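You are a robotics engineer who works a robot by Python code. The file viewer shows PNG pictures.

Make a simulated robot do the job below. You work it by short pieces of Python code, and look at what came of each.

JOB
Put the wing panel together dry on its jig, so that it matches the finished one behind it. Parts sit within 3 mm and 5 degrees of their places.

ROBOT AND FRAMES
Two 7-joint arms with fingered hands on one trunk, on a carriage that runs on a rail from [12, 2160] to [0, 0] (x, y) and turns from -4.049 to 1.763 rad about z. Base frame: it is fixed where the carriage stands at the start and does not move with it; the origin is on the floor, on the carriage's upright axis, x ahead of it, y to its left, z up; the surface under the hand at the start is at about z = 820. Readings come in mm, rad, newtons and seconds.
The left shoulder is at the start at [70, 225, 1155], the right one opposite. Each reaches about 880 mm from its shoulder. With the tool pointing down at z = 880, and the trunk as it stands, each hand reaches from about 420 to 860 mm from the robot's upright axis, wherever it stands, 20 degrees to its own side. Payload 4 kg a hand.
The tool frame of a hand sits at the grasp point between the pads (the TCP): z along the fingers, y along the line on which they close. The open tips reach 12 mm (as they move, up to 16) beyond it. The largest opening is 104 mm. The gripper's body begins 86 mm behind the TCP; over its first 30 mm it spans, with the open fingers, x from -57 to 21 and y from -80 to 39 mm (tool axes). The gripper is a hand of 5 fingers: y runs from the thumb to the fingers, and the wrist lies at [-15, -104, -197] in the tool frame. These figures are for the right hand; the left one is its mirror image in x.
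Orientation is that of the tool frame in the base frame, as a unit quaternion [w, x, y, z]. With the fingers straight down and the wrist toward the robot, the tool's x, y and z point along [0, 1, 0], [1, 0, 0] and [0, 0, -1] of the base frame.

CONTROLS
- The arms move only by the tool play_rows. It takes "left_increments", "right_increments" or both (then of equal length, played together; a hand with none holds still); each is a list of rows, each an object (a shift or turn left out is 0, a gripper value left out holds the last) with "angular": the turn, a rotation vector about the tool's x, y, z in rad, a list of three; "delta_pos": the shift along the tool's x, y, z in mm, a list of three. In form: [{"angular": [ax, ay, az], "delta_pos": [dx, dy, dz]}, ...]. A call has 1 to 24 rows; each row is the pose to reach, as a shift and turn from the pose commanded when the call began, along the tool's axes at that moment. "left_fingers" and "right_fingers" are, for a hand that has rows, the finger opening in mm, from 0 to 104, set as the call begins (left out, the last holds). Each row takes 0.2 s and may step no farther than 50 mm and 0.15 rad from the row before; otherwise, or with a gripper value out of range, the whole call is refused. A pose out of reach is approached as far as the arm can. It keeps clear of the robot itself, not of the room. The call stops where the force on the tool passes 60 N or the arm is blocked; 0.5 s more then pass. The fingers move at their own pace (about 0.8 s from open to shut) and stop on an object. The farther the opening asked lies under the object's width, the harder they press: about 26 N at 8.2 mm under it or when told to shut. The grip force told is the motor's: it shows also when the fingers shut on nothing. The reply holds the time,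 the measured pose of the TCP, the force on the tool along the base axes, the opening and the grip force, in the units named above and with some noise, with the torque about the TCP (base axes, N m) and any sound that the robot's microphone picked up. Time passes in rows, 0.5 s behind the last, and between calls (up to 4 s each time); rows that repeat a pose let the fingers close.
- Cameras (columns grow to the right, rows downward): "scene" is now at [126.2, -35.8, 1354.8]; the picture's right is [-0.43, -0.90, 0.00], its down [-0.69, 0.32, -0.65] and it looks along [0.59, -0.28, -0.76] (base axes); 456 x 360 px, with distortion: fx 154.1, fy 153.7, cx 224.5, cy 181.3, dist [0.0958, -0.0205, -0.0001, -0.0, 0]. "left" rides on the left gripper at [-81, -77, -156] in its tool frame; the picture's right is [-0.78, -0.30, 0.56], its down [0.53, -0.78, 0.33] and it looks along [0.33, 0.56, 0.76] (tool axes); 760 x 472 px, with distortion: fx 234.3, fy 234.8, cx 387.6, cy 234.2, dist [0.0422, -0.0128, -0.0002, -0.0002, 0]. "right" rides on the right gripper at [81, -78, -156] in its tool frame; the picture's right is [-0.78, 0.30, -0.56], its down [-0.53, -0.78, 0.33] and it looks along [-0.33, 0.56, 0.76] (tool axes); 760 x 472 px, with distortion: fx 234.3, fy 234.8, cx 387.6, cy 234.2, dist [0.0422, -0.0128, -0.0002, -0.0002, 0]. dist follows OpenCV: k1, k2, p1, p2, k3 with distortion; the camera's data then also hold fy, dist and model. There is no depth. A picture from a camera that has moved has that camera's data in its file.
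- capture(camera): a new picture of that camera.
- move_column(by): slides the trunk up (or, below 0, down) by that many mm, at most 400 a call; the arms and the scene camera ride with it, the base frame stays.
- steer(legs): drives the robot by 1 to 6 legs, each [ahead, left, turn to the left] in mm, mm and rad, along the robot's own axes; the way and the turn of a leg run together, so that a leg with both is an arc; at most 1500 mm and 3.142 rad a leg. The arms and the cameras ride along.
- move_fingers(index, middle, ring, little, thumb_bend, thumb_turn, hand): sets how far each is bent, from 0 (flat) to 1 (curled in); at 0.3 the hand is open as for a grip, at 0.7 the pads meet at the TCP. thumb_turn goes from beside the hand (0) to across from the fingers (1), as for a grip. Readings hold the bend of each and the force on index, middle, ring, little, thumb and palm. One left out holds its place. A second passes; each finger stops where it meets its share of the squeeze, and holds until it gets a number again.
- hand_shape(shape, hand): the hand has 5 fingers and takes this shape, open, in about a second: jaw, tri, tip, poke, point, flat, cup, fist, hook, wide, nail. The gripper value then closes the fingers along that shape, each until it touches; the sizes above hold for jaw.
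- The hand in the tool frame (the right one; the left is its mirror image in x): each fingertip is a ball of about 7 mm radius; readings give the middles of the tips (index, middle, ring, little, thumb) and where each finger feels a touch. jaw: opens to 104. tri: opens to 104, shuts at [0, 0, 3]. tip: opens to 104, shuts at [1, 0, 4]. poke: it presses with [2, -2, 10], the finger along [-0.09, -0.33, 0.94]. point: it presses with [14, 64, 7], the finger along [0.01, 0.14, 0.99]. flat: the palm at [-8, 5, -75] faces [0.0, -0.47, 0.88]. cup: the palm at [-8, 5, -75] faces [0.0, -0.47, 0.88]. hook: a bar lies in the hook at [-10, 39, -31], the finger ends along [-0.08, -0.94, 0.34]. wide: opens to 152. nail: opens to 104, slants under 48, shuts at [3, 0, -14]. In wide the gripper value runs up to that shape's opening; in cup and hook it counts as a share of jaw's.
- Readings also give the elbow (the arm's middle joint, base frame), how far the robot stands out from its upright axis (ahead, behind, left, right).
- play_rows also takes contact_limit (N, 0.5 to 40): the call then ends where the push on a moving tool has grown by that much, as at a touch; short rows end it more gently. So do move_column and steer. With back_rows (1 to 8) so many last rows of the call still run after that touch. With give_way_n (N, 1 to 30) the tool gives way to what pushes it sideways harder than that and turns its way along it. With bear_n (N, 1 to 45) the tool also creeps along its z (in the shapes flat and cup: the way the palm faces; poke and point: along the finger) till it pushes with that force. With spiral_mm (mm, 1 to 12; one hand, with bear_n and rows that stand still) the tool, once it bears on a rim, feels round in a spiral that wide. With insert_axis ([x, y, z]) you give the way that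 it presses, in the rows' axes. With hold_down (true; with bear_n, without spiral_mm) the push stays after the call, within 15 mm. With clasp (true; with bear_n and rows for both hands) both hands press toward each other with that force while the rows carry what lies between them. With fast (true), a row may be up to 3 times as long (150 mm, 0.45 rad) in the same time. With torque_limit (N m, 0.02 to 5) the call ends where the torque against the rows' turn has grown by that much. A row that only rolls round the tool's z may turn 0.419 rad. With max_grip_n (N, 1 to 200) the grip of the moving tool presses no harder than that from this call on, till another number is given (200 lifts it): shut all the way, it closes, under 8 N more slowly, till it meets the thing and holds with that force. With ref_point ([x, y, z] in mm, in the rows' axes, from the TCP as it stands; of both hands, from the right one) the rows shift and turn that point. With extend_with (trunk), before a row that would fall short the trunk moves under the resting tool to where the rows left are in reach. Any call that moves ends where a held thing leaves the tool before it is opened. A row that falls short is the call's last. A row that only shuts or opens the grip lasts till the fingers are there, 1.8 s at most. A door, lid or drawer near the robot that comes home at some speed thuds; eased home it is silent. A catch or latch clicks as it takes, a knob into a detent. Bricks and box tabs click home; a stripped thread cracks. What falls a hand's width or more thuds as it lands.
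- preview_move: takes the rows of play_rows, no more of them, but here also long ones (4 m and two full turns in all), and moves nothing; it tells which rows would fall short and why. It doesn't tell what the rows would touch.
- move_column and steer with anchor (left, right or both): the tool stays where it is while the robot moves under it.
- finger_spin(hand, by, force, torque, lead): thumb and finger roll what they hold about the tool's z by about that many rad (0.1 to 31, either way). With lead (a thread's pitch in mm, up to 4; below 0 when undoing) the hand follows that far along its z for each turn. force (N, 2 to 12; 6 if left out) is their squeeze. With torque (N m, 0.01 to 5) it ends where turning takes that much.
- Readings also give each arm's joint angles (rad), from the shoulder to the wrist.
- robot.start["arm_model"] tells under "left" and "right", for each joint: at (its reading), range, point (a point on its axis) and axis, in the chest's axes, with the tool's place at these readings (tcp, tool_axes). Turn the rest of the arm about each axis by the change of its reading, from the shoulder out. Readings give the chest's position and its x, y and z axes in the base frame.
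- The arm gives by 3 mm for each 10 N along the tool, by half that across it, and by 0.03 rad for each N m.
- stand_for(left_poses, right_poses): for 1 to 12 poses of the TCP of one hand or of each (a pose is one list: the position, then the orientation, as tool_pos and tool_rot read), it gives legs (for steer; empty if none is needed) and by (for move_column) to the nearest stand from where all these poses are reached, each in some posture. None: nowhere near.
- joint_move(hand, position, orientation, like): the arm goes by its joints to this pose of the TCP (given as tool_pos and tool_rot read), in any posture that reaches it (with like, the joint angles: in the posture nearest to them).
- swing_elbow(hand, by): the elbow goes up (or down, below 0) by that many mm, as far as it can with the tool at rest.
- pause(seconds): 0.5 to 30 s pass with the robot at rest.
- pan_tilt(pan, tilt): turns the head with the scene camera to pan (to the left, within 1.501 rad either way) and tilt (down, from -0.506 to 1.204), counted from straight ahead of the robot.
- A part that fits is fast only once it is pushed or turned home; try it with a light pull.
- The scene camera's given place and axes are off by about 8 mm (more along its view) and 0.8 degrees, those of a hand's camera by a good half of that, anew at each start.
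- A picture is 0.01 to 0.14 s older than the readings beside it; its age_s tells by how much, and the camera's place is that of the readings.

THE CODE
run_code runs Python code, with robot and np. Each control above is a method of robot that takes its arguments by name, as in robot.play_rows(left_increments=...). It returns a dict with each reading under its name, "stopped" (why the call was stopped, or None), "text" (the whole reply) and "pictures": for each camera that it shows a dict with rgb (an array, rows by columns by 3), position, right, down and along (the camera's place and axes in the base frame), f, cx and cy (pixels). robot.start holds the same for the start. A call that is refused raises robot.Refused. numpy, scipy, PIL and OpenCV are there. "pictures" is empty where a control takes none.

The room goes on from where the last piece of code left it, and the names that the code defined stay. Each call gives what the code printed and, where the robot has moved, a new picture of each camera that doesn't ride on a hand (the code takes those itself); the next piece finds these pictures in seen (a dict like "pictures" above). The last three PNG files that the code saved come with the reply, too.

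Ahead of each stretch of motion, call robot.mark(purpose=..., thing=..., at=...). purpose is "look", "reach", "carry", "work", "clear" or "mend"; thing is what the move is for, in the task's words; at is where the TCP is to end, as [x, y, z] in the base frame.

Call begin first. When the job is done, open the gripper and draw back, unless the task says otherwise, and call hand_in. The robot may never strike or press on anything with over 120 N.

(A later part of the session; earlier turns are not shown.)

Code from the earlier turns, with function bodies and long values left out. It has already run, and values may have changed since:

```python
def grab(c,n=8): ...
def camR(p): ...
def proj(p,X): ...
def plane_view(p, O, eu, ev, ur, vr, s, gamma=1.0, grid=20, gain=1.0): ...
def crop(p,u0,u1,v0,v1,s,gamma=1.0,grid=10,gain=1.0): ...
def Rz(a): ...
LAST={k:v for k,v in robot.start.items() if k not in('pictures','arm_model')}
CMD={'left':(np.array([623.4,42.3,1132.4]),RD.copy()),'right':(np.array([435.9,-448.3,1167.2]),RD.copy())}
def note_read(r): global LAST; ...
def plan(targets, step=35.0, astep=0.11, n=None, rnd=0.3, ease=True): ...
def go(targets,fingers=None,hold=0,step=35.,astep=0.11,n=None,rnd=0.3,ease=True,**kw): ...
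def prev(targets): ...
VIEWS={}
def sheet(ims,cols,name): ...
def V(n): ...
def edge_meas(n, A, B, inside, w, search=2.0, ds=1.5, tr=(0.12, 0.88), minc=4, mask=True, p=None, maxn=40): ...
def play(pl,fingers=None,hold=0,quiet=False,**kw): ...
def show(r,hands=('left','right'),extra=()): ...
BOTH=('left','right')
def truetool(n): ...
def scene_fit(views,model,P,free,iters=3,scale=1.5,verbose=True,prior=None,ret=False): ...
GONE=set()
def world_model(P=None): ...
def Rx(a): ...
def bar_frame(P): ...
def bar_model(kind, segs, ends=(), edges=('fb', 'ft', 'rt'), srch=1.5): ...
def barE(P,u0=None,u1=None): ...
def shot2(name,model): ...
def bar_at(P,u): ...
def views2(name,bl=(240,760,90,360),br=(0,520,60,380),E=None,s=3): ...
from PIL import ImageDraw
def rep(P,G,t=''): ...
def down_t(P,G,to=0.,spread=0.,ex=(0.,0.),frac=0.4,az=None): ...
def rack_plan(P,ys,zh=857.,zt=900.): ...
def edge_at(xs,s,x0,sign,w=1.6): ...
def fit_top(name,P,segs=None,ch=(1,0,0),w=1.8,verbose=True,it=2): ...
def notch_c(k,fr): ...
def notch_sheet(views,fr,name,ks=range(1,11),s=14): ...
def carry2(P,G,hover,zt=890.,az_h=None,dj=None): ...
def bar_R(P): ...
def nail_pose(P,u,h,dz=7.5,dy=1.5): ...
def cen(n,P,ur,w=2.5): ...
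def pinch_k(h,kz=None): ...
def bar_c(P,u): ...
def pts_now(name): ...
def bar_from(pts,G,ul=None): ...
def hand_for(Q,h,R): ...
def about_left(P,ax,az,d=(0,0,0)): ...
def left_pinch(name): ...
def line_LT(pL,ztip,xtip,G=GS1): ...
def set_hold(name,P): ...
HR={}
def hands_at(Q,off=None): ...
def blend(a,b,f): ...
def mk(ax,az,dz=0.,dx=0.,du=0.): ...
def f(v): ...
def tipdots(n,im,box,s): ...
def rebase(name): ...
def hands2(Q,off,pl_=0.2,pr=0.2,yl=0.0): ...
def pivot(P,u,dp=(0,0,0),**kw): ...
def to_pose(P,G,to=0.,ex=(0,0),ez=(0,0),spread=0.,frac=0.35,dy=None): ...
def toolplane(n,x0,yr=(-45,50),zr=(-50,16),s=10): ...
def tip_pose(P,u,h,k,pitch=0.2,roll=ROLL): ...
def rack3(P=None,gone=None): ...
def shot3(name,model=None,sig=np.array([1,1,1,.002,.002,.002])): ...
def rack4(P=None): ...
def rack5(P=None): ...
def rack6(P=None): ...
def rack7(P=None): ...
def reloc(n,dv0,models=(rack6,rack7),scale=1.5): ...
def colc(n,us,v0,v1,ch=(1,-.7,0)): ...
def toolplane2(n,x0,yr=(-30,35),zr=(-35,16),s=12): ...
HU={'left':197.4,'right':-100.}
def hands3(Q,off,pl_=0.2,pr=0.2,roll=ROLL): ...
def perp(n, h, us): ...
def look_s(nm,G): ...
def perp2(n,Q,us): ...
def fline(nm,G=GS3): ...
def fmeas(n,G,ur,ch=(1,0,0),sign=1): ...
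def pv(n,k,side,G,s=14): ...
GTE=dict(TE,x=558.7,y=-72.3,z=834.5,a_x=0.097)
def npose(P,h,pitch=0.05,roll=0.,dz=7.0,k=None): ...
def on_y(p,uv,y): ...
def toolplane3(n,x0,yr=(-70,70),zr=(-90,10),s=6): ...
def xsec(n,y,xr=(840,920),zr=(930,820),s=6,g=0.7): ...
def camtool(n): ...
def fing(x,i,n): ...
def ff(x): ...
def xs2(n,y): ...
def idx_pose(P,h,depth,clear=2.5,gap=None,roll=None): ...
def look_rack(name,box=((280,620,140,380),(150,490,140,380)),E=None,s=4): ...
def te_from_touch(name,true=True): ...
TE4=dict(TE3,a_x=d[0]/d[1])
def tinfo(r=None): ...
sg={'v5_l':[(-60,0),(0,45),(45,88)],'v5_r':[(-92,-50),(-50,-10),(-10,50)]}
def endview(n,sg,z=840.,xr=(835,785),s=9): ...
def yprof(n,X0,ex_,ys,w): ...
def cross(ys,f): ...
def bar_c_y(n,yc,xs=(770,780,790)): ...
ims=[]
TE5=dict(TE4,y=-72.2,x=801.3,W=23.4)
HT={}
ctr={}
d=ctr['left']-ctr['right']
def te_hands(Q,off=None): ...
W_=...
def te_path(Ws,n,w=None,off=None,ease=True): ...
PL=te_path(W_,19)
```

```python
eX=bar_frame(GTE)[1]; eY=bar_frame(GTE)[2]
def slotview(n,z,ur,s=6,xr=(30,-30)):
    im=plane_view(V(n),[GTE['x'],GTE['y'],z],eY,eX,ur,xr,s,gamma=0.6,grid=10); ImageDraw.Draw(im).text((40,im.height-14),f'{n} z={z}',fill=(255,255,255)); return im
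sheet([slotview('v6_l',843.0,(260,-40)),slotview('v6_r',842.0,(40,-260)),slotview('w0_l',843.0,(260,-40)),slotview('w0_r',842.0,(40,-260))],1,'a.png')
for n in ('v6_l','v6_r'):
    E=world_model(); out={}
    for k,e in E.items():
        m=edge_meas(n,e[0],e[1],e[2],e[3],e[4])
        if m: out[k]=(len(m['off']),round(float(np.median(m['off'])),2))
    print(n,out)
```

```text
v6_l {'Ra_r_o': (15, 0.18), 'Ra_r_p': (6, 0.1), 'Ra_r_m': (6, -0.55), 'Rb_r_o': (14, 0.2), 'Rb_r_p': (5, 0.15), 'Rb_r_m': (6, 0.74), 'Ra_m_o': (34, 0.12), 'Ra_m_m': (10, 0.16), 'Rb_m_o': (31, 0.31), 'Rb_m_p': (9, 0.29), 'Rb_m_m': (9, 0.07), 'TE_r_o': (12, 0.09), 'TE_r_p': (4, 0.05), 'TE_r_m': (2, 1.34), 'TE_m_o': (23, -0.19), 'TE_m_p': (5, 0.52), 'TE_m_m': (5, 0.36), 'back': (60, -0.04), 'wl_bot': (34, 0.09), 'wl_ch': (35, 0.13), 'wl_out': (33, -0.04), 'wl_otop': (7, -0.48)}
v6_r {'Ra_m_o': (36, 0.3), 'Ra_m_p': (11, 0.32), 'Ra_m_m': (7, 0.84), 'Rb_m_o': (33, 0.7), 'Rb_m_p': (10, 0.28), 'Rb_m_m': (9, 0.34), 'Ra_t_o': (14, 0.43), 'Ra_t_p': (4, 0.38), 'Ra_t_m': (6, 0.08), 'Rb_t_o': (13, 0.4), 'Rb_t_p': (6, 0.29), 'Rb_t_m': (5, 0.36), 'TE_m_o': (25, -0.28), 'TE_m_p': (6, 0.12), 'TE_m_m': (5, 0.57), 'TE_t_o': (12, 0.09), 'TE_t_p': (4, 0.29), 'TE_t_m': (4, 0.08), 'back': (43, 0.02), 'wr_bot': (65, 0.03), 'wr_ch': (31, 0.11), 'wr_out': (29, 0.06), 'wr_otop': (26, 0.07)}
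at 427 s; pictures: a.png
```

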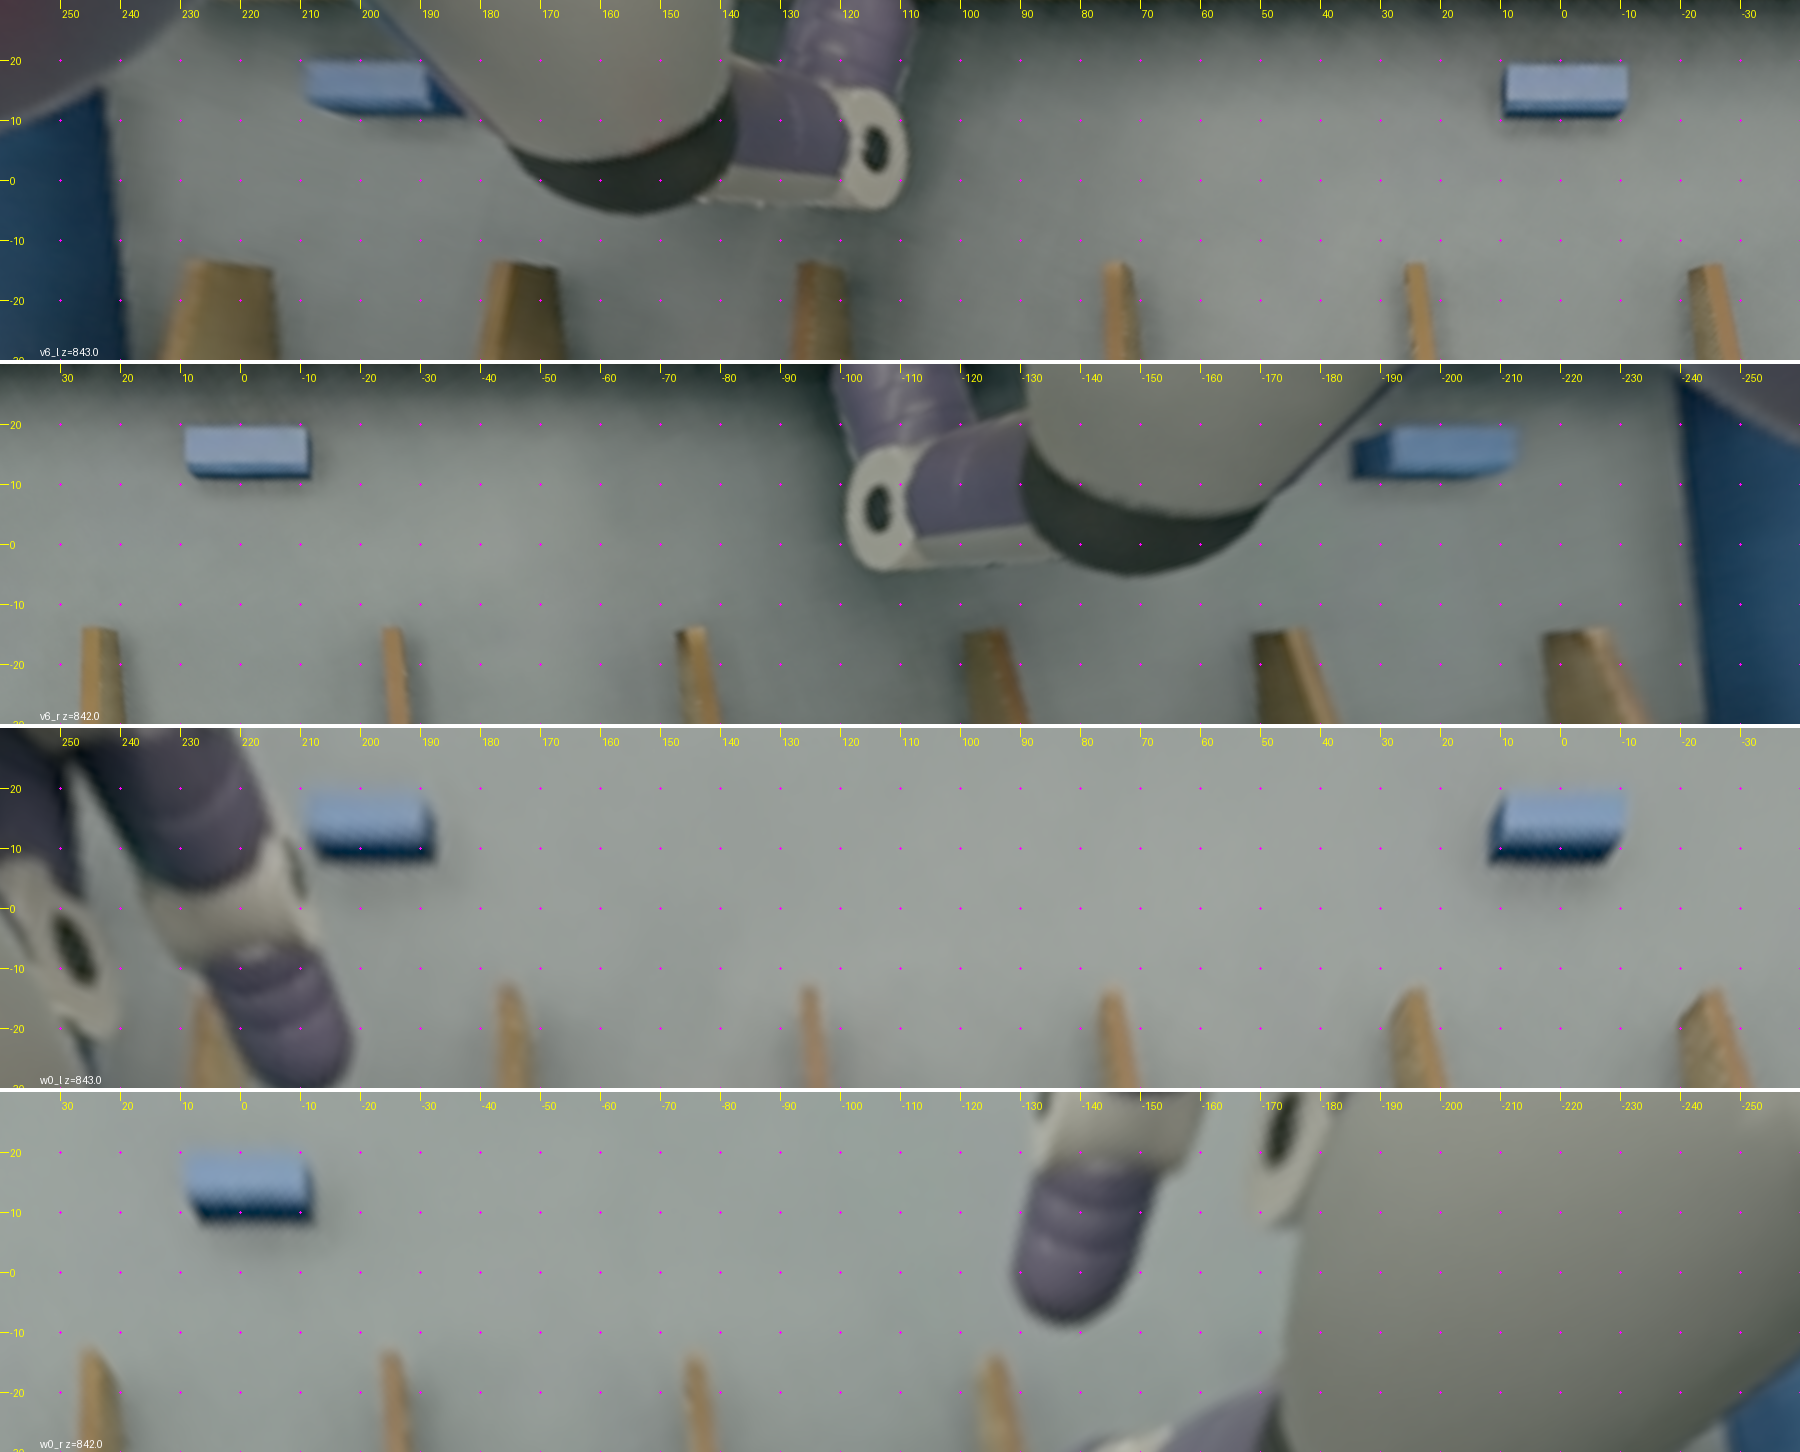

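```python
def te_now(name,roll,fit=True,verbose=True,edges=('fb',)):
    c={}
    for h in BOTH:
        t,R=truetool(name+'_'+h[0]); c[h]=t+R@HT[h]
    d=c['left']-c['right']; e=d/np.linalg.norm(d); m=(c['left']+c['right'])/2-e*(HU['left']+HU['right'])/2
    P=dict(TE5,x=m[0],y=m[1],z=m[2],a_x=d[0]/d[1],a_z=d[2]/d[1],a_roll=roll)
    if verbose: print('by hands',{k:round(float(P[k]),4) for k in('x','y','z','a_x','a_z')})
    sg={name+'_l':[(-60,0),(0,45),(45,88)],name+'_r':[(-92,-50),(-50,-10),(-10,50)]}
    if fit:
        for n in sg:
            Q=dict(P); scene_fit([n],bar_model('te',{n:sg[n]},edges=('fb','ft','rt'),srch=2.0),Q,['x','a_x','W','hf'],verbose=verbose)
        scene_fit(list(sg),bar_model('te',sg,edges=('fb','ft','rt'),srch=2.0),P,['x','a_x','W'],verbose=2 if verbose else 0)
    return P
Pv6=te_now('v6',0.05)
print('rack ref'); te_now('v5',0.0);
```

```text
by hands {'x': 597.9991, 'y': -71.0061, 'z': 851.9768, 'a_x': 0.0881, 'a_z': -0.0008}
{'x': (597.51, 0.03), 'a_x': (0.0951, 0.0006), 'W': (22.0, 0.06), 'hf': (10.49, 0.12)}
{'x': (597.48, 0.03), 'a_x': (0.0932, 0.0006), 'W': (22.16, 0.06), 'hf': (10.73, 0.12)}
{'x': (597.59, 0.02), 'a_x': (0.0943, 0.0006), 'W': (21.93, 0.05)}
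   v6_lfb0 v6_l:-0.17
   v6_lft0 v6_l:1.68
   v6_lrt0 v6_l:0.11
   v6_lfb1 v6_l:-0.13
   v6_lft1 v6_l:1.58
   v6_lrt1 v6_l:0.02
   v6_lfb2 v6_l:-0.08
   v6_lft2 v6_l:1.46
   v6_lrt2 v6_l:-0.02
   v6_rfb0 v6_r:-0.24
   v6_rft0 v6_r:1.50
   v6_rrt0 v6_r:-0.09
   v6_rfb1 v6_r:-0.27
   v6_rft1 v6_r:1.58
   v6_rrt1 v6_r:-0.08
   v6_rfb2 v6_r:-0.41
   v6_rft2 v6_r:1.69
   v6_rrt2 v6_r:0.05
rack ref
by hands {'x': 802.0118, 'y': -72.198, 'z': 835.33, 'a_x': -0.0191, 'a_z': 0.0}
{'x': (801.82, 0.03), 'a_x': (-0.0174, 0.0006), 'W': (23.17, 0.07), 'hf': (9.31, 0.12)}
{'x': (801.99, 0.03), 'a_x': (-0.0194, 0.0006), 'W': (23.54, 0.06), 'hf': (9.53, 0.12)}
{'x': (802.11, 0.03), 'a_x': (-0.0197, 0.0007), 'W': (23.02, 0.07)}
   v5_lfb0 v5_l:-0.66
   v5_lft0 v5_l:0.30
   v5_lrt0 v5_l:0.39
   v5_lfb1 v5_l:-0.45
   v5_lft1 v5_l:0.38
   v5_lrt1 v5_l:0.18
   v5_lfb2 v5_l:-0.26
   v5_lft2 v5_l:0.47
   v5_lrt2 v5_l:0.06
   v5_rfb0 v5_r:-0.55
   v5_rft0 v5_r:0.38
   v5_rrt0 v5_r:-0.14
   v5_rfb1 v5_r:-0.59
   v5_rft1 v5_r:0.43
   v5_rrt1 v5_r:-0.17
   v5_rfb2 v5_r:-0.63
   v5_rft2 v5_r:0.49
   v5_rrt2 v5_r:-0.21
at 427 s; pictures: none, as the robot has not moved
```

```python
Pv6=te_now('v6',0.15)
def te_move(P,G,spread=0.,dz=None):
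    T={}
    for h in BOTH:
        d=bar_at(G,HU[h])-bar_at(P,HU[h]); d[1]+=spread*(1 if h=='left' else -1)
        R=Rz(-(G['a_x']-P['a_x']))@Rx(G['a_z']-P['a_z'])@CMD[h][1]; T[h]=(CMD[h][0]+d,R)
    return T
GT_=dict(Pv6,x=558.2,y=-72.4,a_x=0.097,a_z=0.0)
Ws=[dict(GT_,x=Pv6['x']-2.0,z=851.8),dict(GT_,x=564.,z=851.),dict(GT_,z=848.)]
T={h:[te_move(Pv6,Q,spread=-0.35)[h] for Q in Ws] for h in BOTH}
PL=plan(T,n=10,rnd=0.4)
for i in range(10): print(PL['left'][i][0].round(1),PL['right'][i][0].round(1))
print(CMD['left'][0],CMD['right'][0]); prev(PL)
```

```text
by hands {'x': 597.9991, 'y': -71.0061, 'z': 851.9768, 'a_x': 0.0881, 'a_z': -0.0008}
{'x': (597.49, 0.03), 'a_x': (0.0948, 0.0006), 'W': (23.08, 0.07), 'hf': (8.69, 0.1)}
{'x': (597.45, 0.03), 'a_x': (0.0929, 0.0006), 'W': (23.17, 0.06), 'hf': (8.8, 0.1)}
{'x': (597.58, 0.02), 'a_x': (0.094, 0.0005), 'W': (22.91, 0.05)}
   v6_lfb0 v6_l:-0.30
   v6_lft0 v6_l:0.31
   v6_lrt0 v6_l:0.09
   v6_lfb1 v6_l:-0.22
   v6_lft1 v6_l:0.31
   v6_lrt1 v6_l:-0.01
   v6_lfb2 v6_l:-0.15
   v6_lft2 v6_l:0.28
   v6_lrt2 v6_l:-0.07
   v6_rfb0 v6_r:-0.31
   v6_rft0 v6_r:0.36
   v6_rrt0 v6_r:-0.05
   v6_rfb1 v6_r:-0.33
   v6_rft1 v6_r:0.28
   v6_rrt1 v6_r:-0.05
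   v6_rfb2 v6_r:-0.46
   v6_rft2 v6_r:0.21
   v6_rrt2 v6_r:0.07
[608.2  35.1 843.2] [ 586.  -175.7  842.8]
[604.8  34.2 843.1] [ 582.3 -176.2  842.6]
[599.7  34.2 843. ] [ 577.2 -176.2  842.5]
[594.6  34.2 842.9] [ 572.1 -176.2  842.4]
[589.6  34.2 842.7] [ 567.  -176.2  842.2]
[584.5  34.2 842.6] [ 562.  -176.2  842.1]
[579.4  34.2 842.5] [ 556.9 -176.2  842. ]
[574.5  34.2 841.7] [ 552.  -176.2  841.2]
[571.1  34.2 840. ] [ 548.6 -176.2  839.5]
[570.   34.2 839.4] [ 547.5 -176.2  838.9]
[609.04951656  35.9794799  843.26532786] [ 587.14227054 -175.20099655  842.93530673]
every row is in reach
left fingertips at the last pose, as now bent (base frame): [[586.0, 28.0, 851.0], [570.0, 43.0, 895.0], [569.0, 60.0, 902.0], [570.0, 72.0, 906.0], [553.0, 32.0, 855.0]]
right fingertips at the last pose, as now bent (base frame): [[564.0, -179.0, 850.0], [548.0, -192.0, 895.0], [545.0, -208.0, 901.0], [543.0, -219.0, 906.0], [532.0, -176.0, 855.0]]
at 427 s; pictures: scene
```

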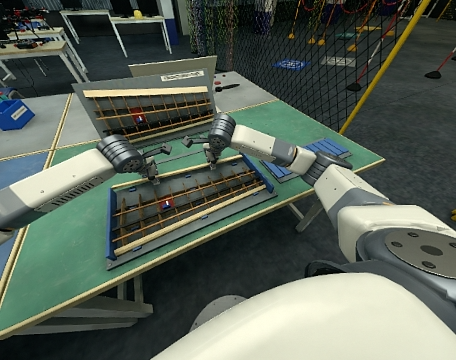

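```python
fx=np.array([0.4,1.8,3.8,6,8.3,11.5,16,21,26,31,35.3,38.2,39.38]); fy=np.array([0.45,0.9,1,1,1,1,1,1,1,1,1,1,1.])
zz=np.interp(fx,[0,28,33,39.38],[Pv6['z'],851.3,850.6,848.0])
PL={h:[] for h in BOTH}
for a,b,z in zip(fx,fy,zz):
    Q=dict(Pv6,x=Pv6['x']-a,y=Pv6['y']+b*(-72.4-Pv6['y']),z=z,a_x=Pv6['a_x']+(0.097-Pv6['a_x'])*a/fx[-1],a_z=0.0)
    M_=te_move(Pv6,Q,spread=-0.35*b)
    for h in BOTH: PL[h].append(M_[h])
r=play(PL,contact_limit=2.0); tinfo()
shot2('v7',world_model); Pv7=te_now('v7',0.15); rep(Pv7,dict(GTE,x=558.3))
sheet([slotview('v7_l',846.5,(260,-40)),slotview('v7_r',846.5,(40,-260))],1,'c.png')
views2('v7',bl=(200,760,100,440),br=(0,580,100,440),s=3)
```

```text
t 428.8 stopped: stopped in row 5 (left hand): the force on the tool changed by as much as was asked; the commanded pose now lies on the row's line, as far along as the tool got
  left [603.8, 32.4, 843.0] cmd [603.8  34.2 843.2] rot [0.001 0.005 0.007] F [0.3, 1.7, 0.3] T [0.0, -0.04, 0.04] gap 17.5 grip 4.8 ff [10.4, 0.0, 0.0, 0.0, 3.4, 0.0]
  right [584.7, -180.0, 842.8] cmd [ 584.7 -180.   842.8] rot [ 0.005  0.003 -0.   ] F [-1.4, -0.9, 0.4] T [0.02, -0.03, 0.0] gap 17.6 grip 5.0 ff [8.7, 0.1, 0.0, 0.0, 4.0, 0.0]
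  * left_touch [[0.2, 11.8, -8.0], None, None, None, [-2.0, -11.7, -14.4]]
  * right_touch [[0.1, 12.0, -8.3], None, None, None, [2.4, -11.2, -14.2]]
  left touch [[0.2, 11.8, -8.0], [-2.0, -11.7, -14.4]] tips [-2.6, 16.7, -13.5] [-2.1, -17.2, -15.0] meanF None
  right touch [[0.1, 12.0, -8.3], [2.4, -11.2, -14.2]] tips [3.3, 15.7, -12.8] [2.8, -17.2, -15.4] meanF None
v7 left cam in tool [ -80.7  -78.1 -155.7] cam-cmd [ -83.1  -76.6 -155.8] [0.6775 0.6618 2.5127]
v7 right cam in tool [  82.3  -77.2 -155.7] cam-cmd [  81.6  -76.7 -156.3] [ 0.6673 -0.6692 -2.5071]
v7_l dv [ 0.8  0.5 -0.5] [-1.7  5.  -0.1] tool [603.34  33.02 843.34] -cmd [-0.45 -1.21  0.12] [0.0072 0.0003 0.0064] edges 21 med 0.21
v7_r dv [-1.2  1.4 -0.3] [ 0.2 -3.  -1. ] tool [ 584.31 -179.2   842.19] -cmd [-0.39  0.8  -0.61] [ 0.0006 -0.0002  0.0006] edges 22 med 0.22
by hands {'x': 594.7231, 'y': -72.4166, 'z': 851.6617, 'a_x': 0.0828, 'a_z': 0.0038}
{'x': (594.35, 0.03), 'a_x': (0.0907, 0.0006), 'W': (22.83, 0.07), 'hf': (8.87, 0.1)}
{'x': (594.33, 0.03), 'a_x': (0.0884, 0.0006), 'W': (22.98, 0.06), 'hf': (8.97, 0.1)}
{'x': (594.48, 0.02), 'a_x': (0.0896, 0.0006), 'W': (22.65, 0.05)}
   v7_lfb0 v7_l:-0.38
   v7_lft0 v7_l:0.38
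   v7_lrt0 v7_l:0.17
   v7_lfb1 v7_l:-0.29
   v7_lft1 v7_l:0.40
   v7_lrt1 v7_l:-0.00
   v7_lfb2 v7_l:-0.20
   v7_lft2 v7_l:0.39
   v7_lrt2 v7_l:-0.06
   v7_rfb0 v7_r:-0.38
   v7_rft0 v7_r:0.42
   v7_rrt0 v7_r:-0.11
   v7_rfb1 v7_r:-0.40
   v7_rft1 v7_r:0.35
   v7_rrt1 v7_r:-0.04
   v7_rfb2 v7_r:-0.56
   v7_rft2 v7_r:0.27
   v7_rrt2 v7_r:0.02
 dx root/tip 34.51 37.85 dz root/tip 18.0 16.3 dy -0.1
at 429 s; pictures: scene, c.png, a.png, b.png
```

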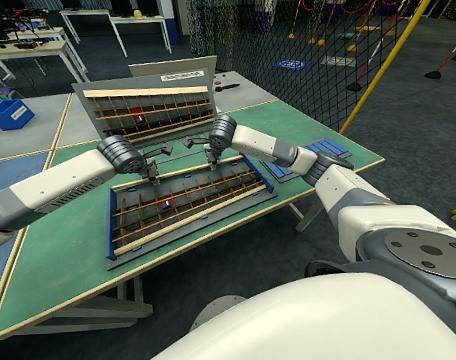

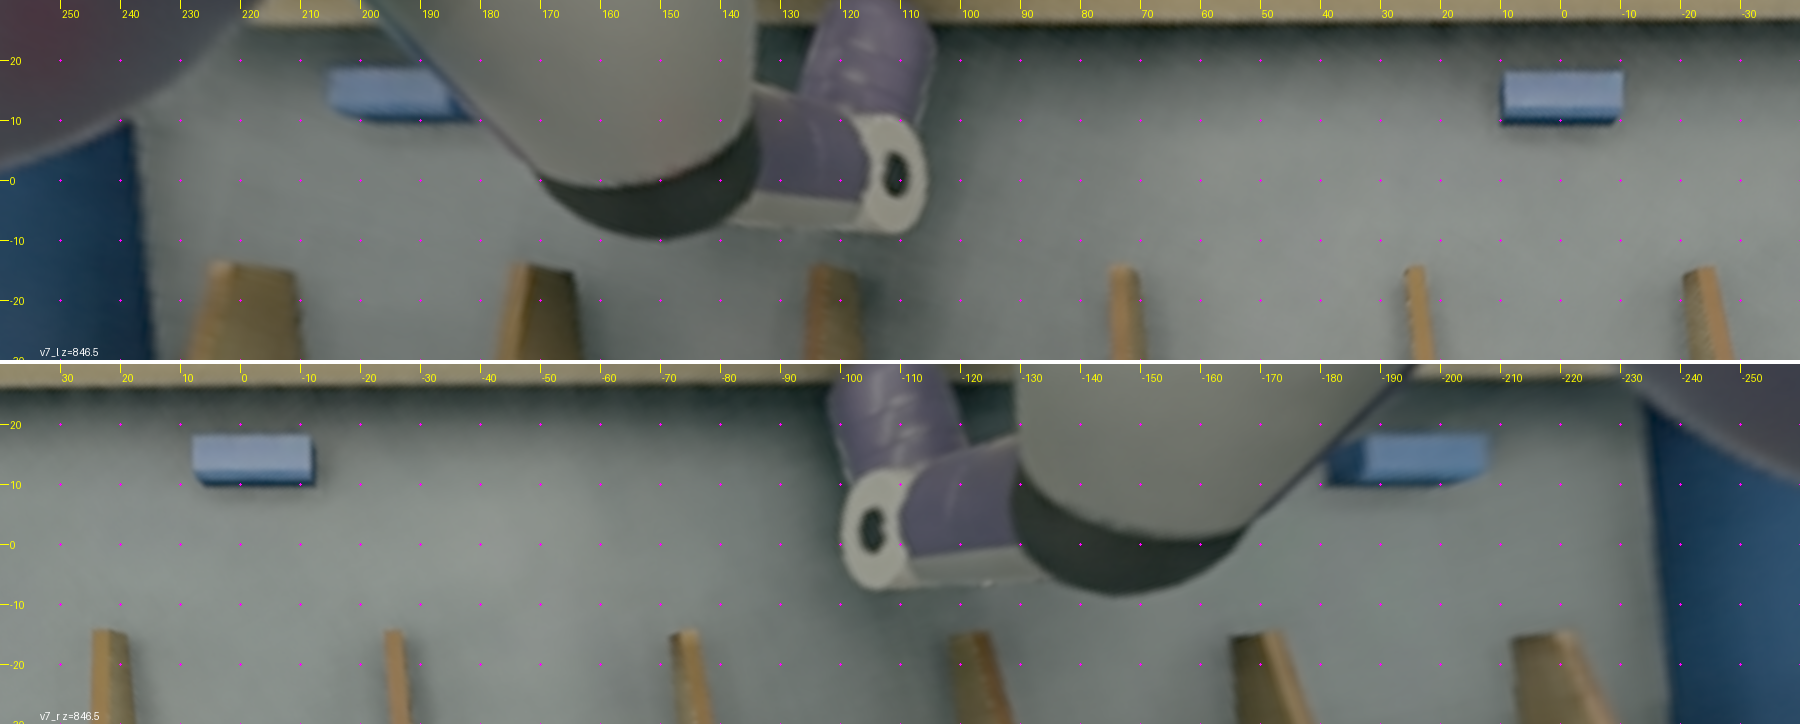

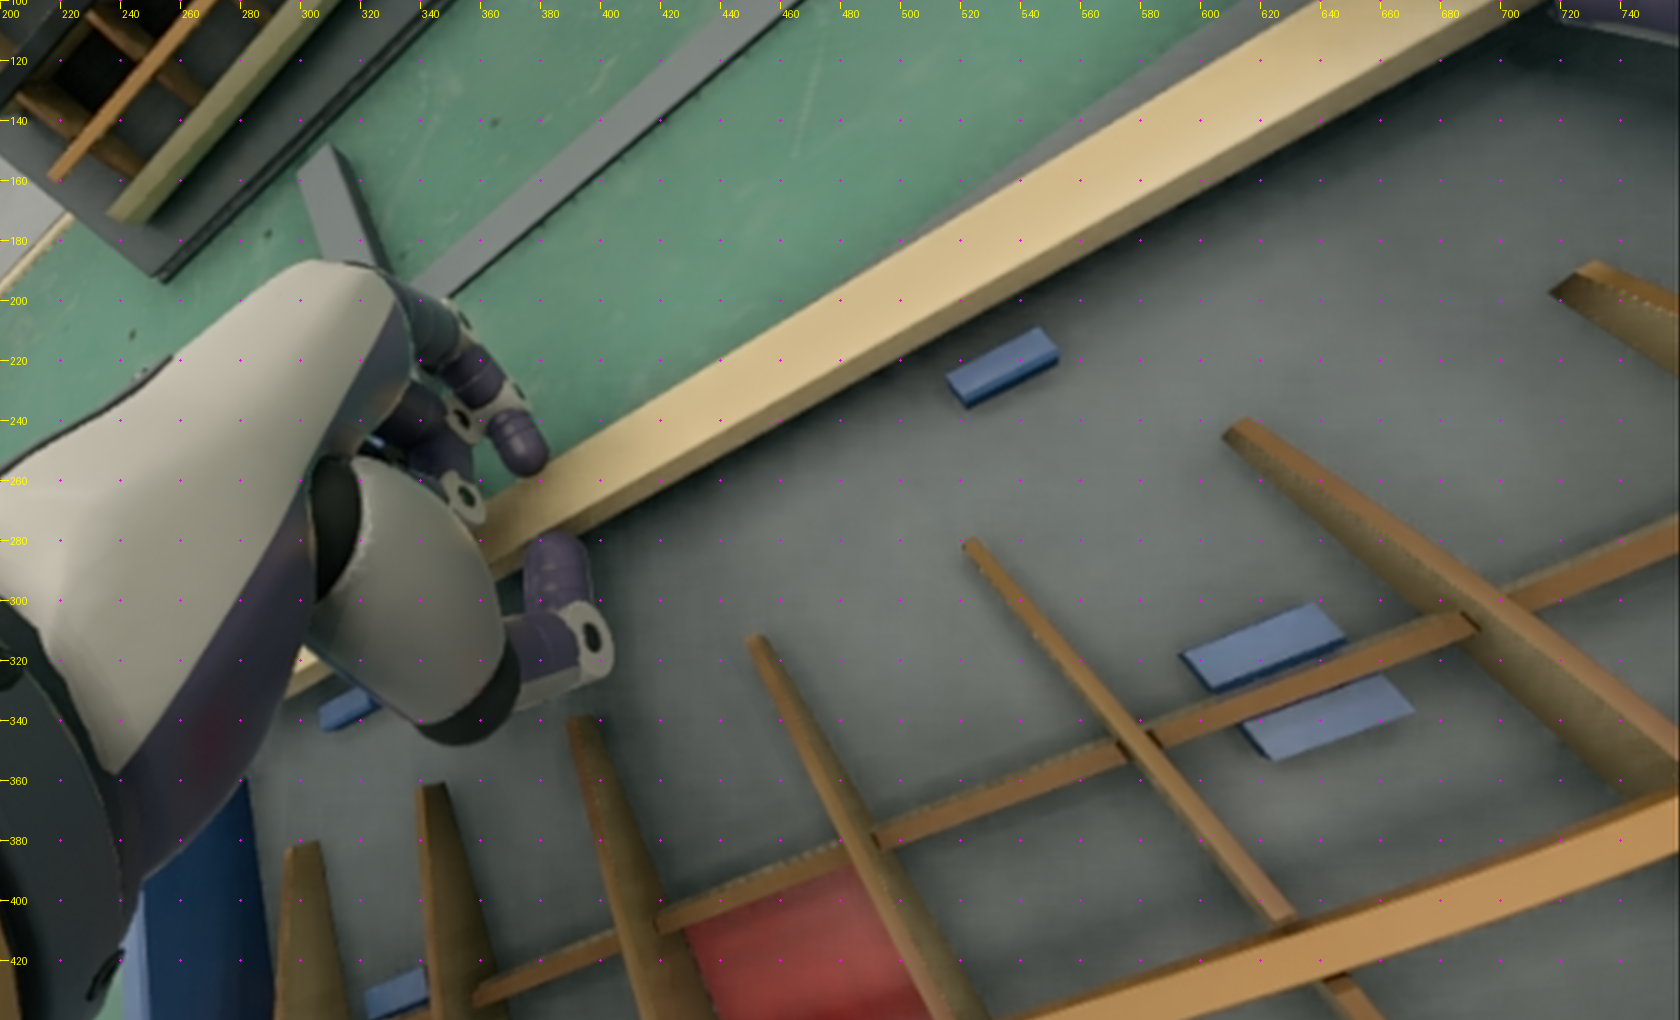

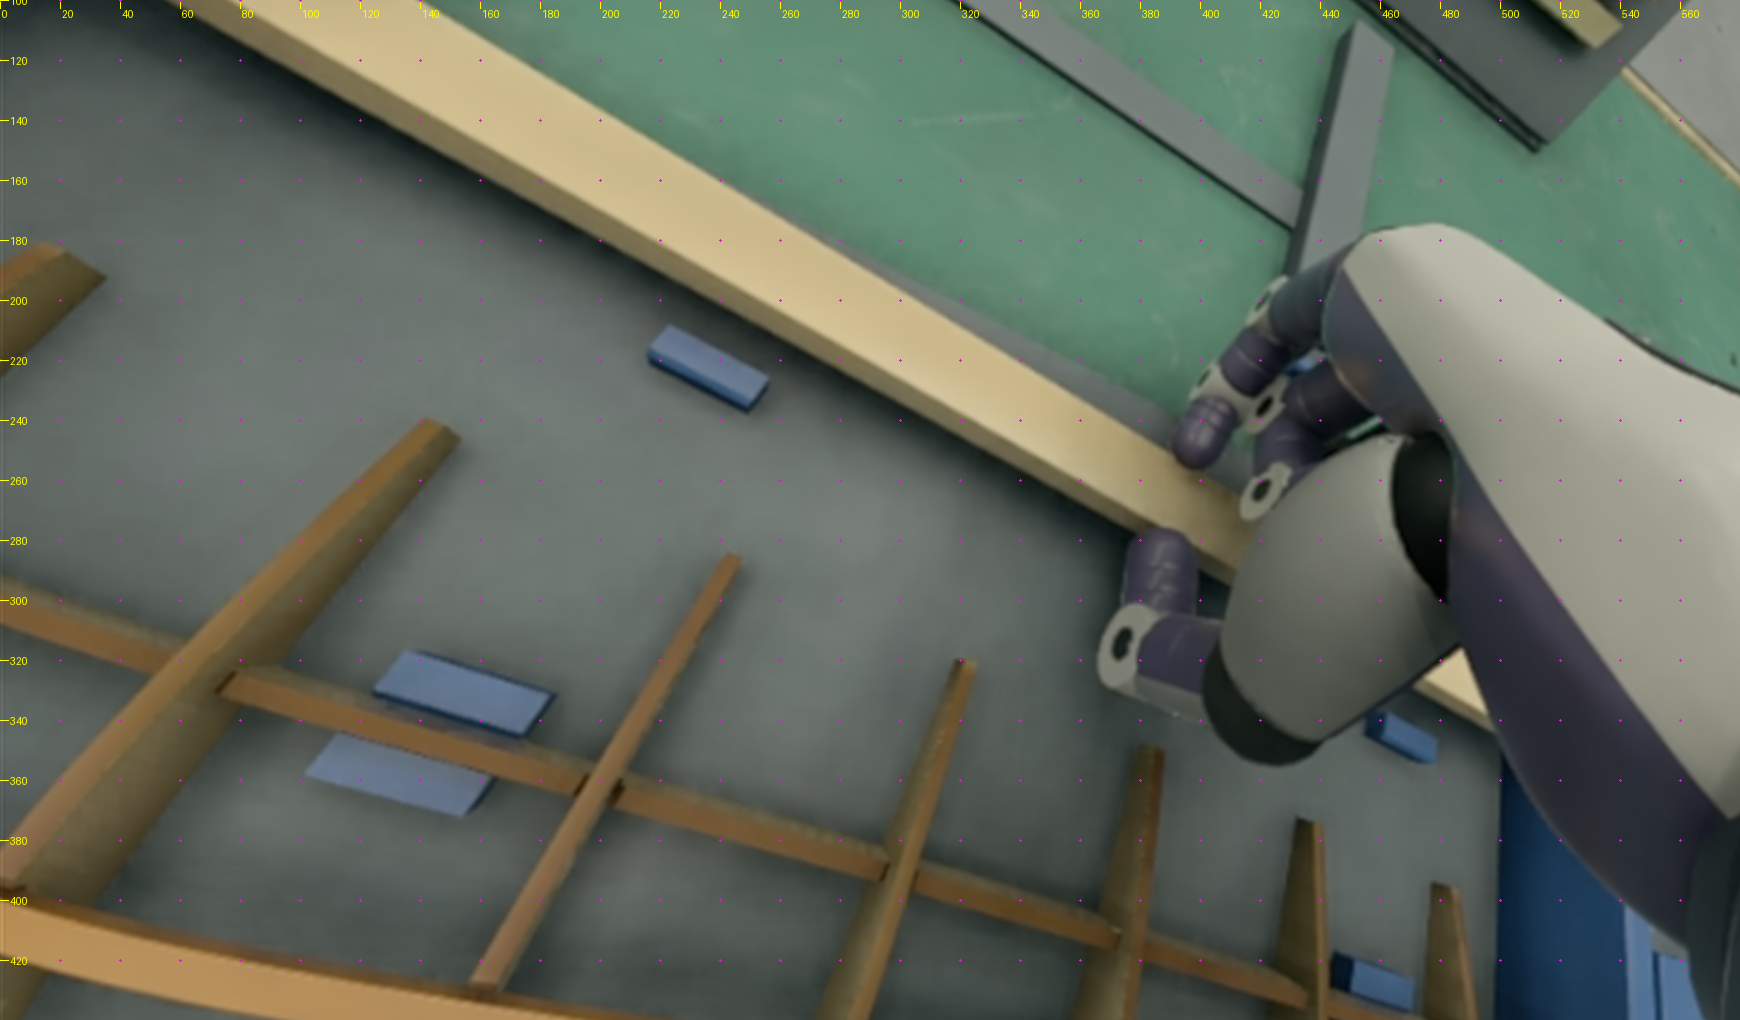

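```python
print(VIEWS['v7_l']['read'].keys())
r=note_read(robot.pause(seconds=0.5)); show(r); tinfo()
s=grab('scene',10); VIEWS['sc2']=s
uv=proj(s,np.array([[610,176,855.],[572,-321,855.]])); print(uv)
sheet([crop(s,uv[0,0]-20,uv[0,0]+20,uv[0,1]-20,uv[0,1]+20,20,gamma=0.8),crop(s,uv[1,0]-20,uv[1,0]+20,uv[1,1]-20,uv[1,1]+20,20,gamma=0.8)],2,'a.png')
```

```text
dict_keys(['stopped', 'taken'])
t 429.4 stopped: None
  left [604.4, 33.9, 843.4] cmd [603.8  34.2 843.2] rot [0.004 0.005 0.007] F [0.5, 2.2, -0.6] T [-0.02, 0.0, 0.03] gap 17.6 grip 4.5 ff [9.4, 0.1, 0.0, 0.1, 3.6, 0.0]
  right [584.7, -178.7, 841.9] cmd [ 584.7 -180.   842.8] rot [ 0.004  0.002 -0.002] F [-0.4, -2.7, 0.6] T [0.06, -0.01, 0.0] gap 17.6 grip 5.0 ff [9.4, 0.0, 0.0, 0.0, 3.9, 0.1]
  * left_mean force [0.95, 1.18, -0.03]
  * left_touch [[0.5, 12.2, -8.7], None, None, None, [-2.3, -11.1, -13.7]]
  * right_mean force [-0.28, -1.51, 0.02]
  * right_touch [[-0.1, 11.9, -7.8], None, None, None, [2.9, -10.6, -13.8]]
  left touch [[0.5, 12.2, -8.7], [-2.3, -11.1, -13.7]] tips [-2.6, 16.7, -13.5] [-2.1, -17.2, -15.0] meanF [0.95, 1.18, -0.03]
  right touch [[-0.1, 11.9, -7.8], [2.9, -10.6, -13.8]] tips [2.5, 16.7, -13.1] [2.8, -17.2, -15.4] meanF [-0.28, -1.51, 0.02]
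[[109.57800102 186.64364082]
 [240.16638301 154.61954841]]
at 429 s; pictures: scene, a.png
```

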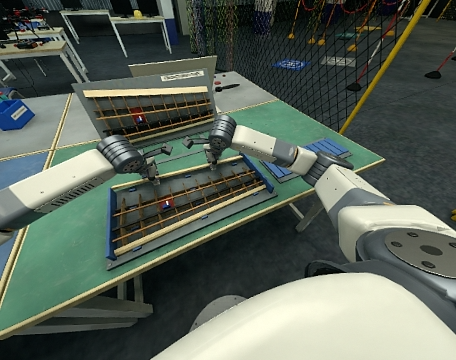

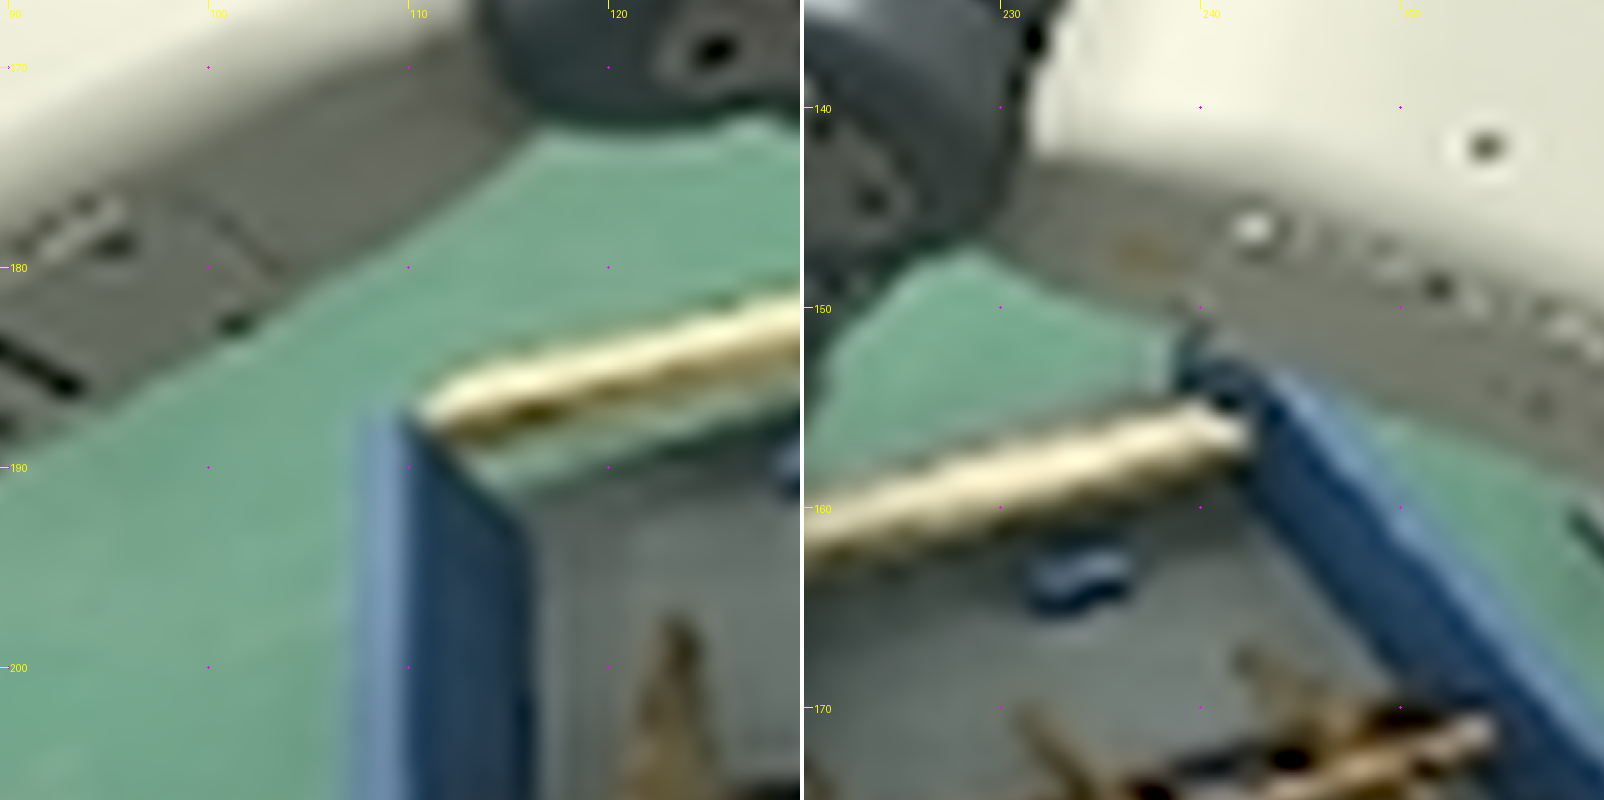

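```python
rebase('v7')
T={'left':[(CMD['left'][0]+[0,-1.35,0],CMD['left'][1])],'right':[(CMD['right'][0]+[-0.5,-1.65,0],CMD['right'][1])]}
r=go(T,n=3,hold=3); tinfo()
shot2('v8',world_model); Pv8=te_now('v8',0.16,verbose=False); print({k:round(float(Pv8[k]),4) for k in('x','y','z','a_x','a_z','W')})
s2_=grab('scene',10); VIEWS['sc3']=s2_
sheet([crop(s2_,uv[0,0]-12,uv[0,0]+18,uv[0,1]-12,uv[0,1]+12,25,gamma=0.8),crop(s2_,uv[1,0]-18,uv[1,0]+12,uv[1,1]-12,uv[1,1]+12,25,gamma=0.8),crop(s,uv[0,0]-12,uv[0,0]+18,uv[0,1]-12,uv[0,1]+12,25,gamma=0.8),crop(s,uv[1,0]-18,uv[1,0]+12,uv[1,1]-12,uv[1,1]+12,25,gamma=0.8)],2,'a.png')
```

```text
t 430.6 stopped: None
  left [604.3, 32.4, 843.2] cmd [603.3  31.7 843.3] rot [-0.004  0.005  0.001] F [0.1, 2.1, -1.2] T [-0.02, 0.02, 0.03] gap 17.8 grip 4.9 ff [9.2, 0.1, 0.0, 0.1, 4.1, 0.0]
  right [582.6, -180.6, 842.5] cmd [ 583.8 -180.8  842.2] rot [ 0.003  0.002 -0.002] F [-0.6, -2.3, -0.1] T [0.04, -0.04, -0.05] gap 17.6 grip 4.6 ff [9.4, 0.1, 0.0, 0.1, 4.0, 0.1]
  * left_mean force [0.25, 2.12, -0.04]
  * left_touch [[0.0, 12.4, -7.7], None, None, None, [-2.0, -10.7, -13.8]]
  * right_mean force [0.01, -2.1, 0.13]
  * right_touch [[1.0, 12.3, -8.3], None, None, None, [3.6, -11.2, -14.1]]
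  left touch [[0.0, 12.4, -7.7], [-2.0, -10.7, -13.8]] tips [-2.7, 16.2, -12.7] [-2.1, -17.2, -15.0] meanF [0.25, 2.12, -0.04]
  right touch [[1.0, 12.3, -8.3], [3.6, -11.2, -14.1]] tips [2.5, 16.7, -13.1] [2.8, -17.2, -15.4] meanF [0.01, -2.1, 0.13]
v8 left cam in tool [ -81.8  -77.5 -155.6] cam-cmd [ -80.4  -75.9 -156.2] [0.6654 0.6679 2.5089]
v8 right cam in tool [  82.4  -77.4 -155.4] cam-cmd [  82.2  -78.2 -156. ] [ 0.6671 -0.6715 -2.5103]
v8_l dv [ 0.   0.9 -1.6] [-0.5  4.9  1.3] tool [603.73  31.86 844.34] -cmd [0.39 0.19 1.  ] [-0.0009 -0.0003  0.0007] edges 21 med 0.19
v8_r dv [ 0.1  0.8 -0.3] [ 0.1 -3.3  1.4] tool [ 583.02 -180.19  842.35] -cmd [-0.79  0.65  0.16] [ 0.0006 -0.0013 -0.0005] edges 21 med 0.22
{'x': 593.8874, 'y': -73.4944, 'z': 852.2484, 'a_x': 0.0966, 'a_z': 0.0079, 'W': 23.0415}
at 431 s; pictures: scene, a.png
```

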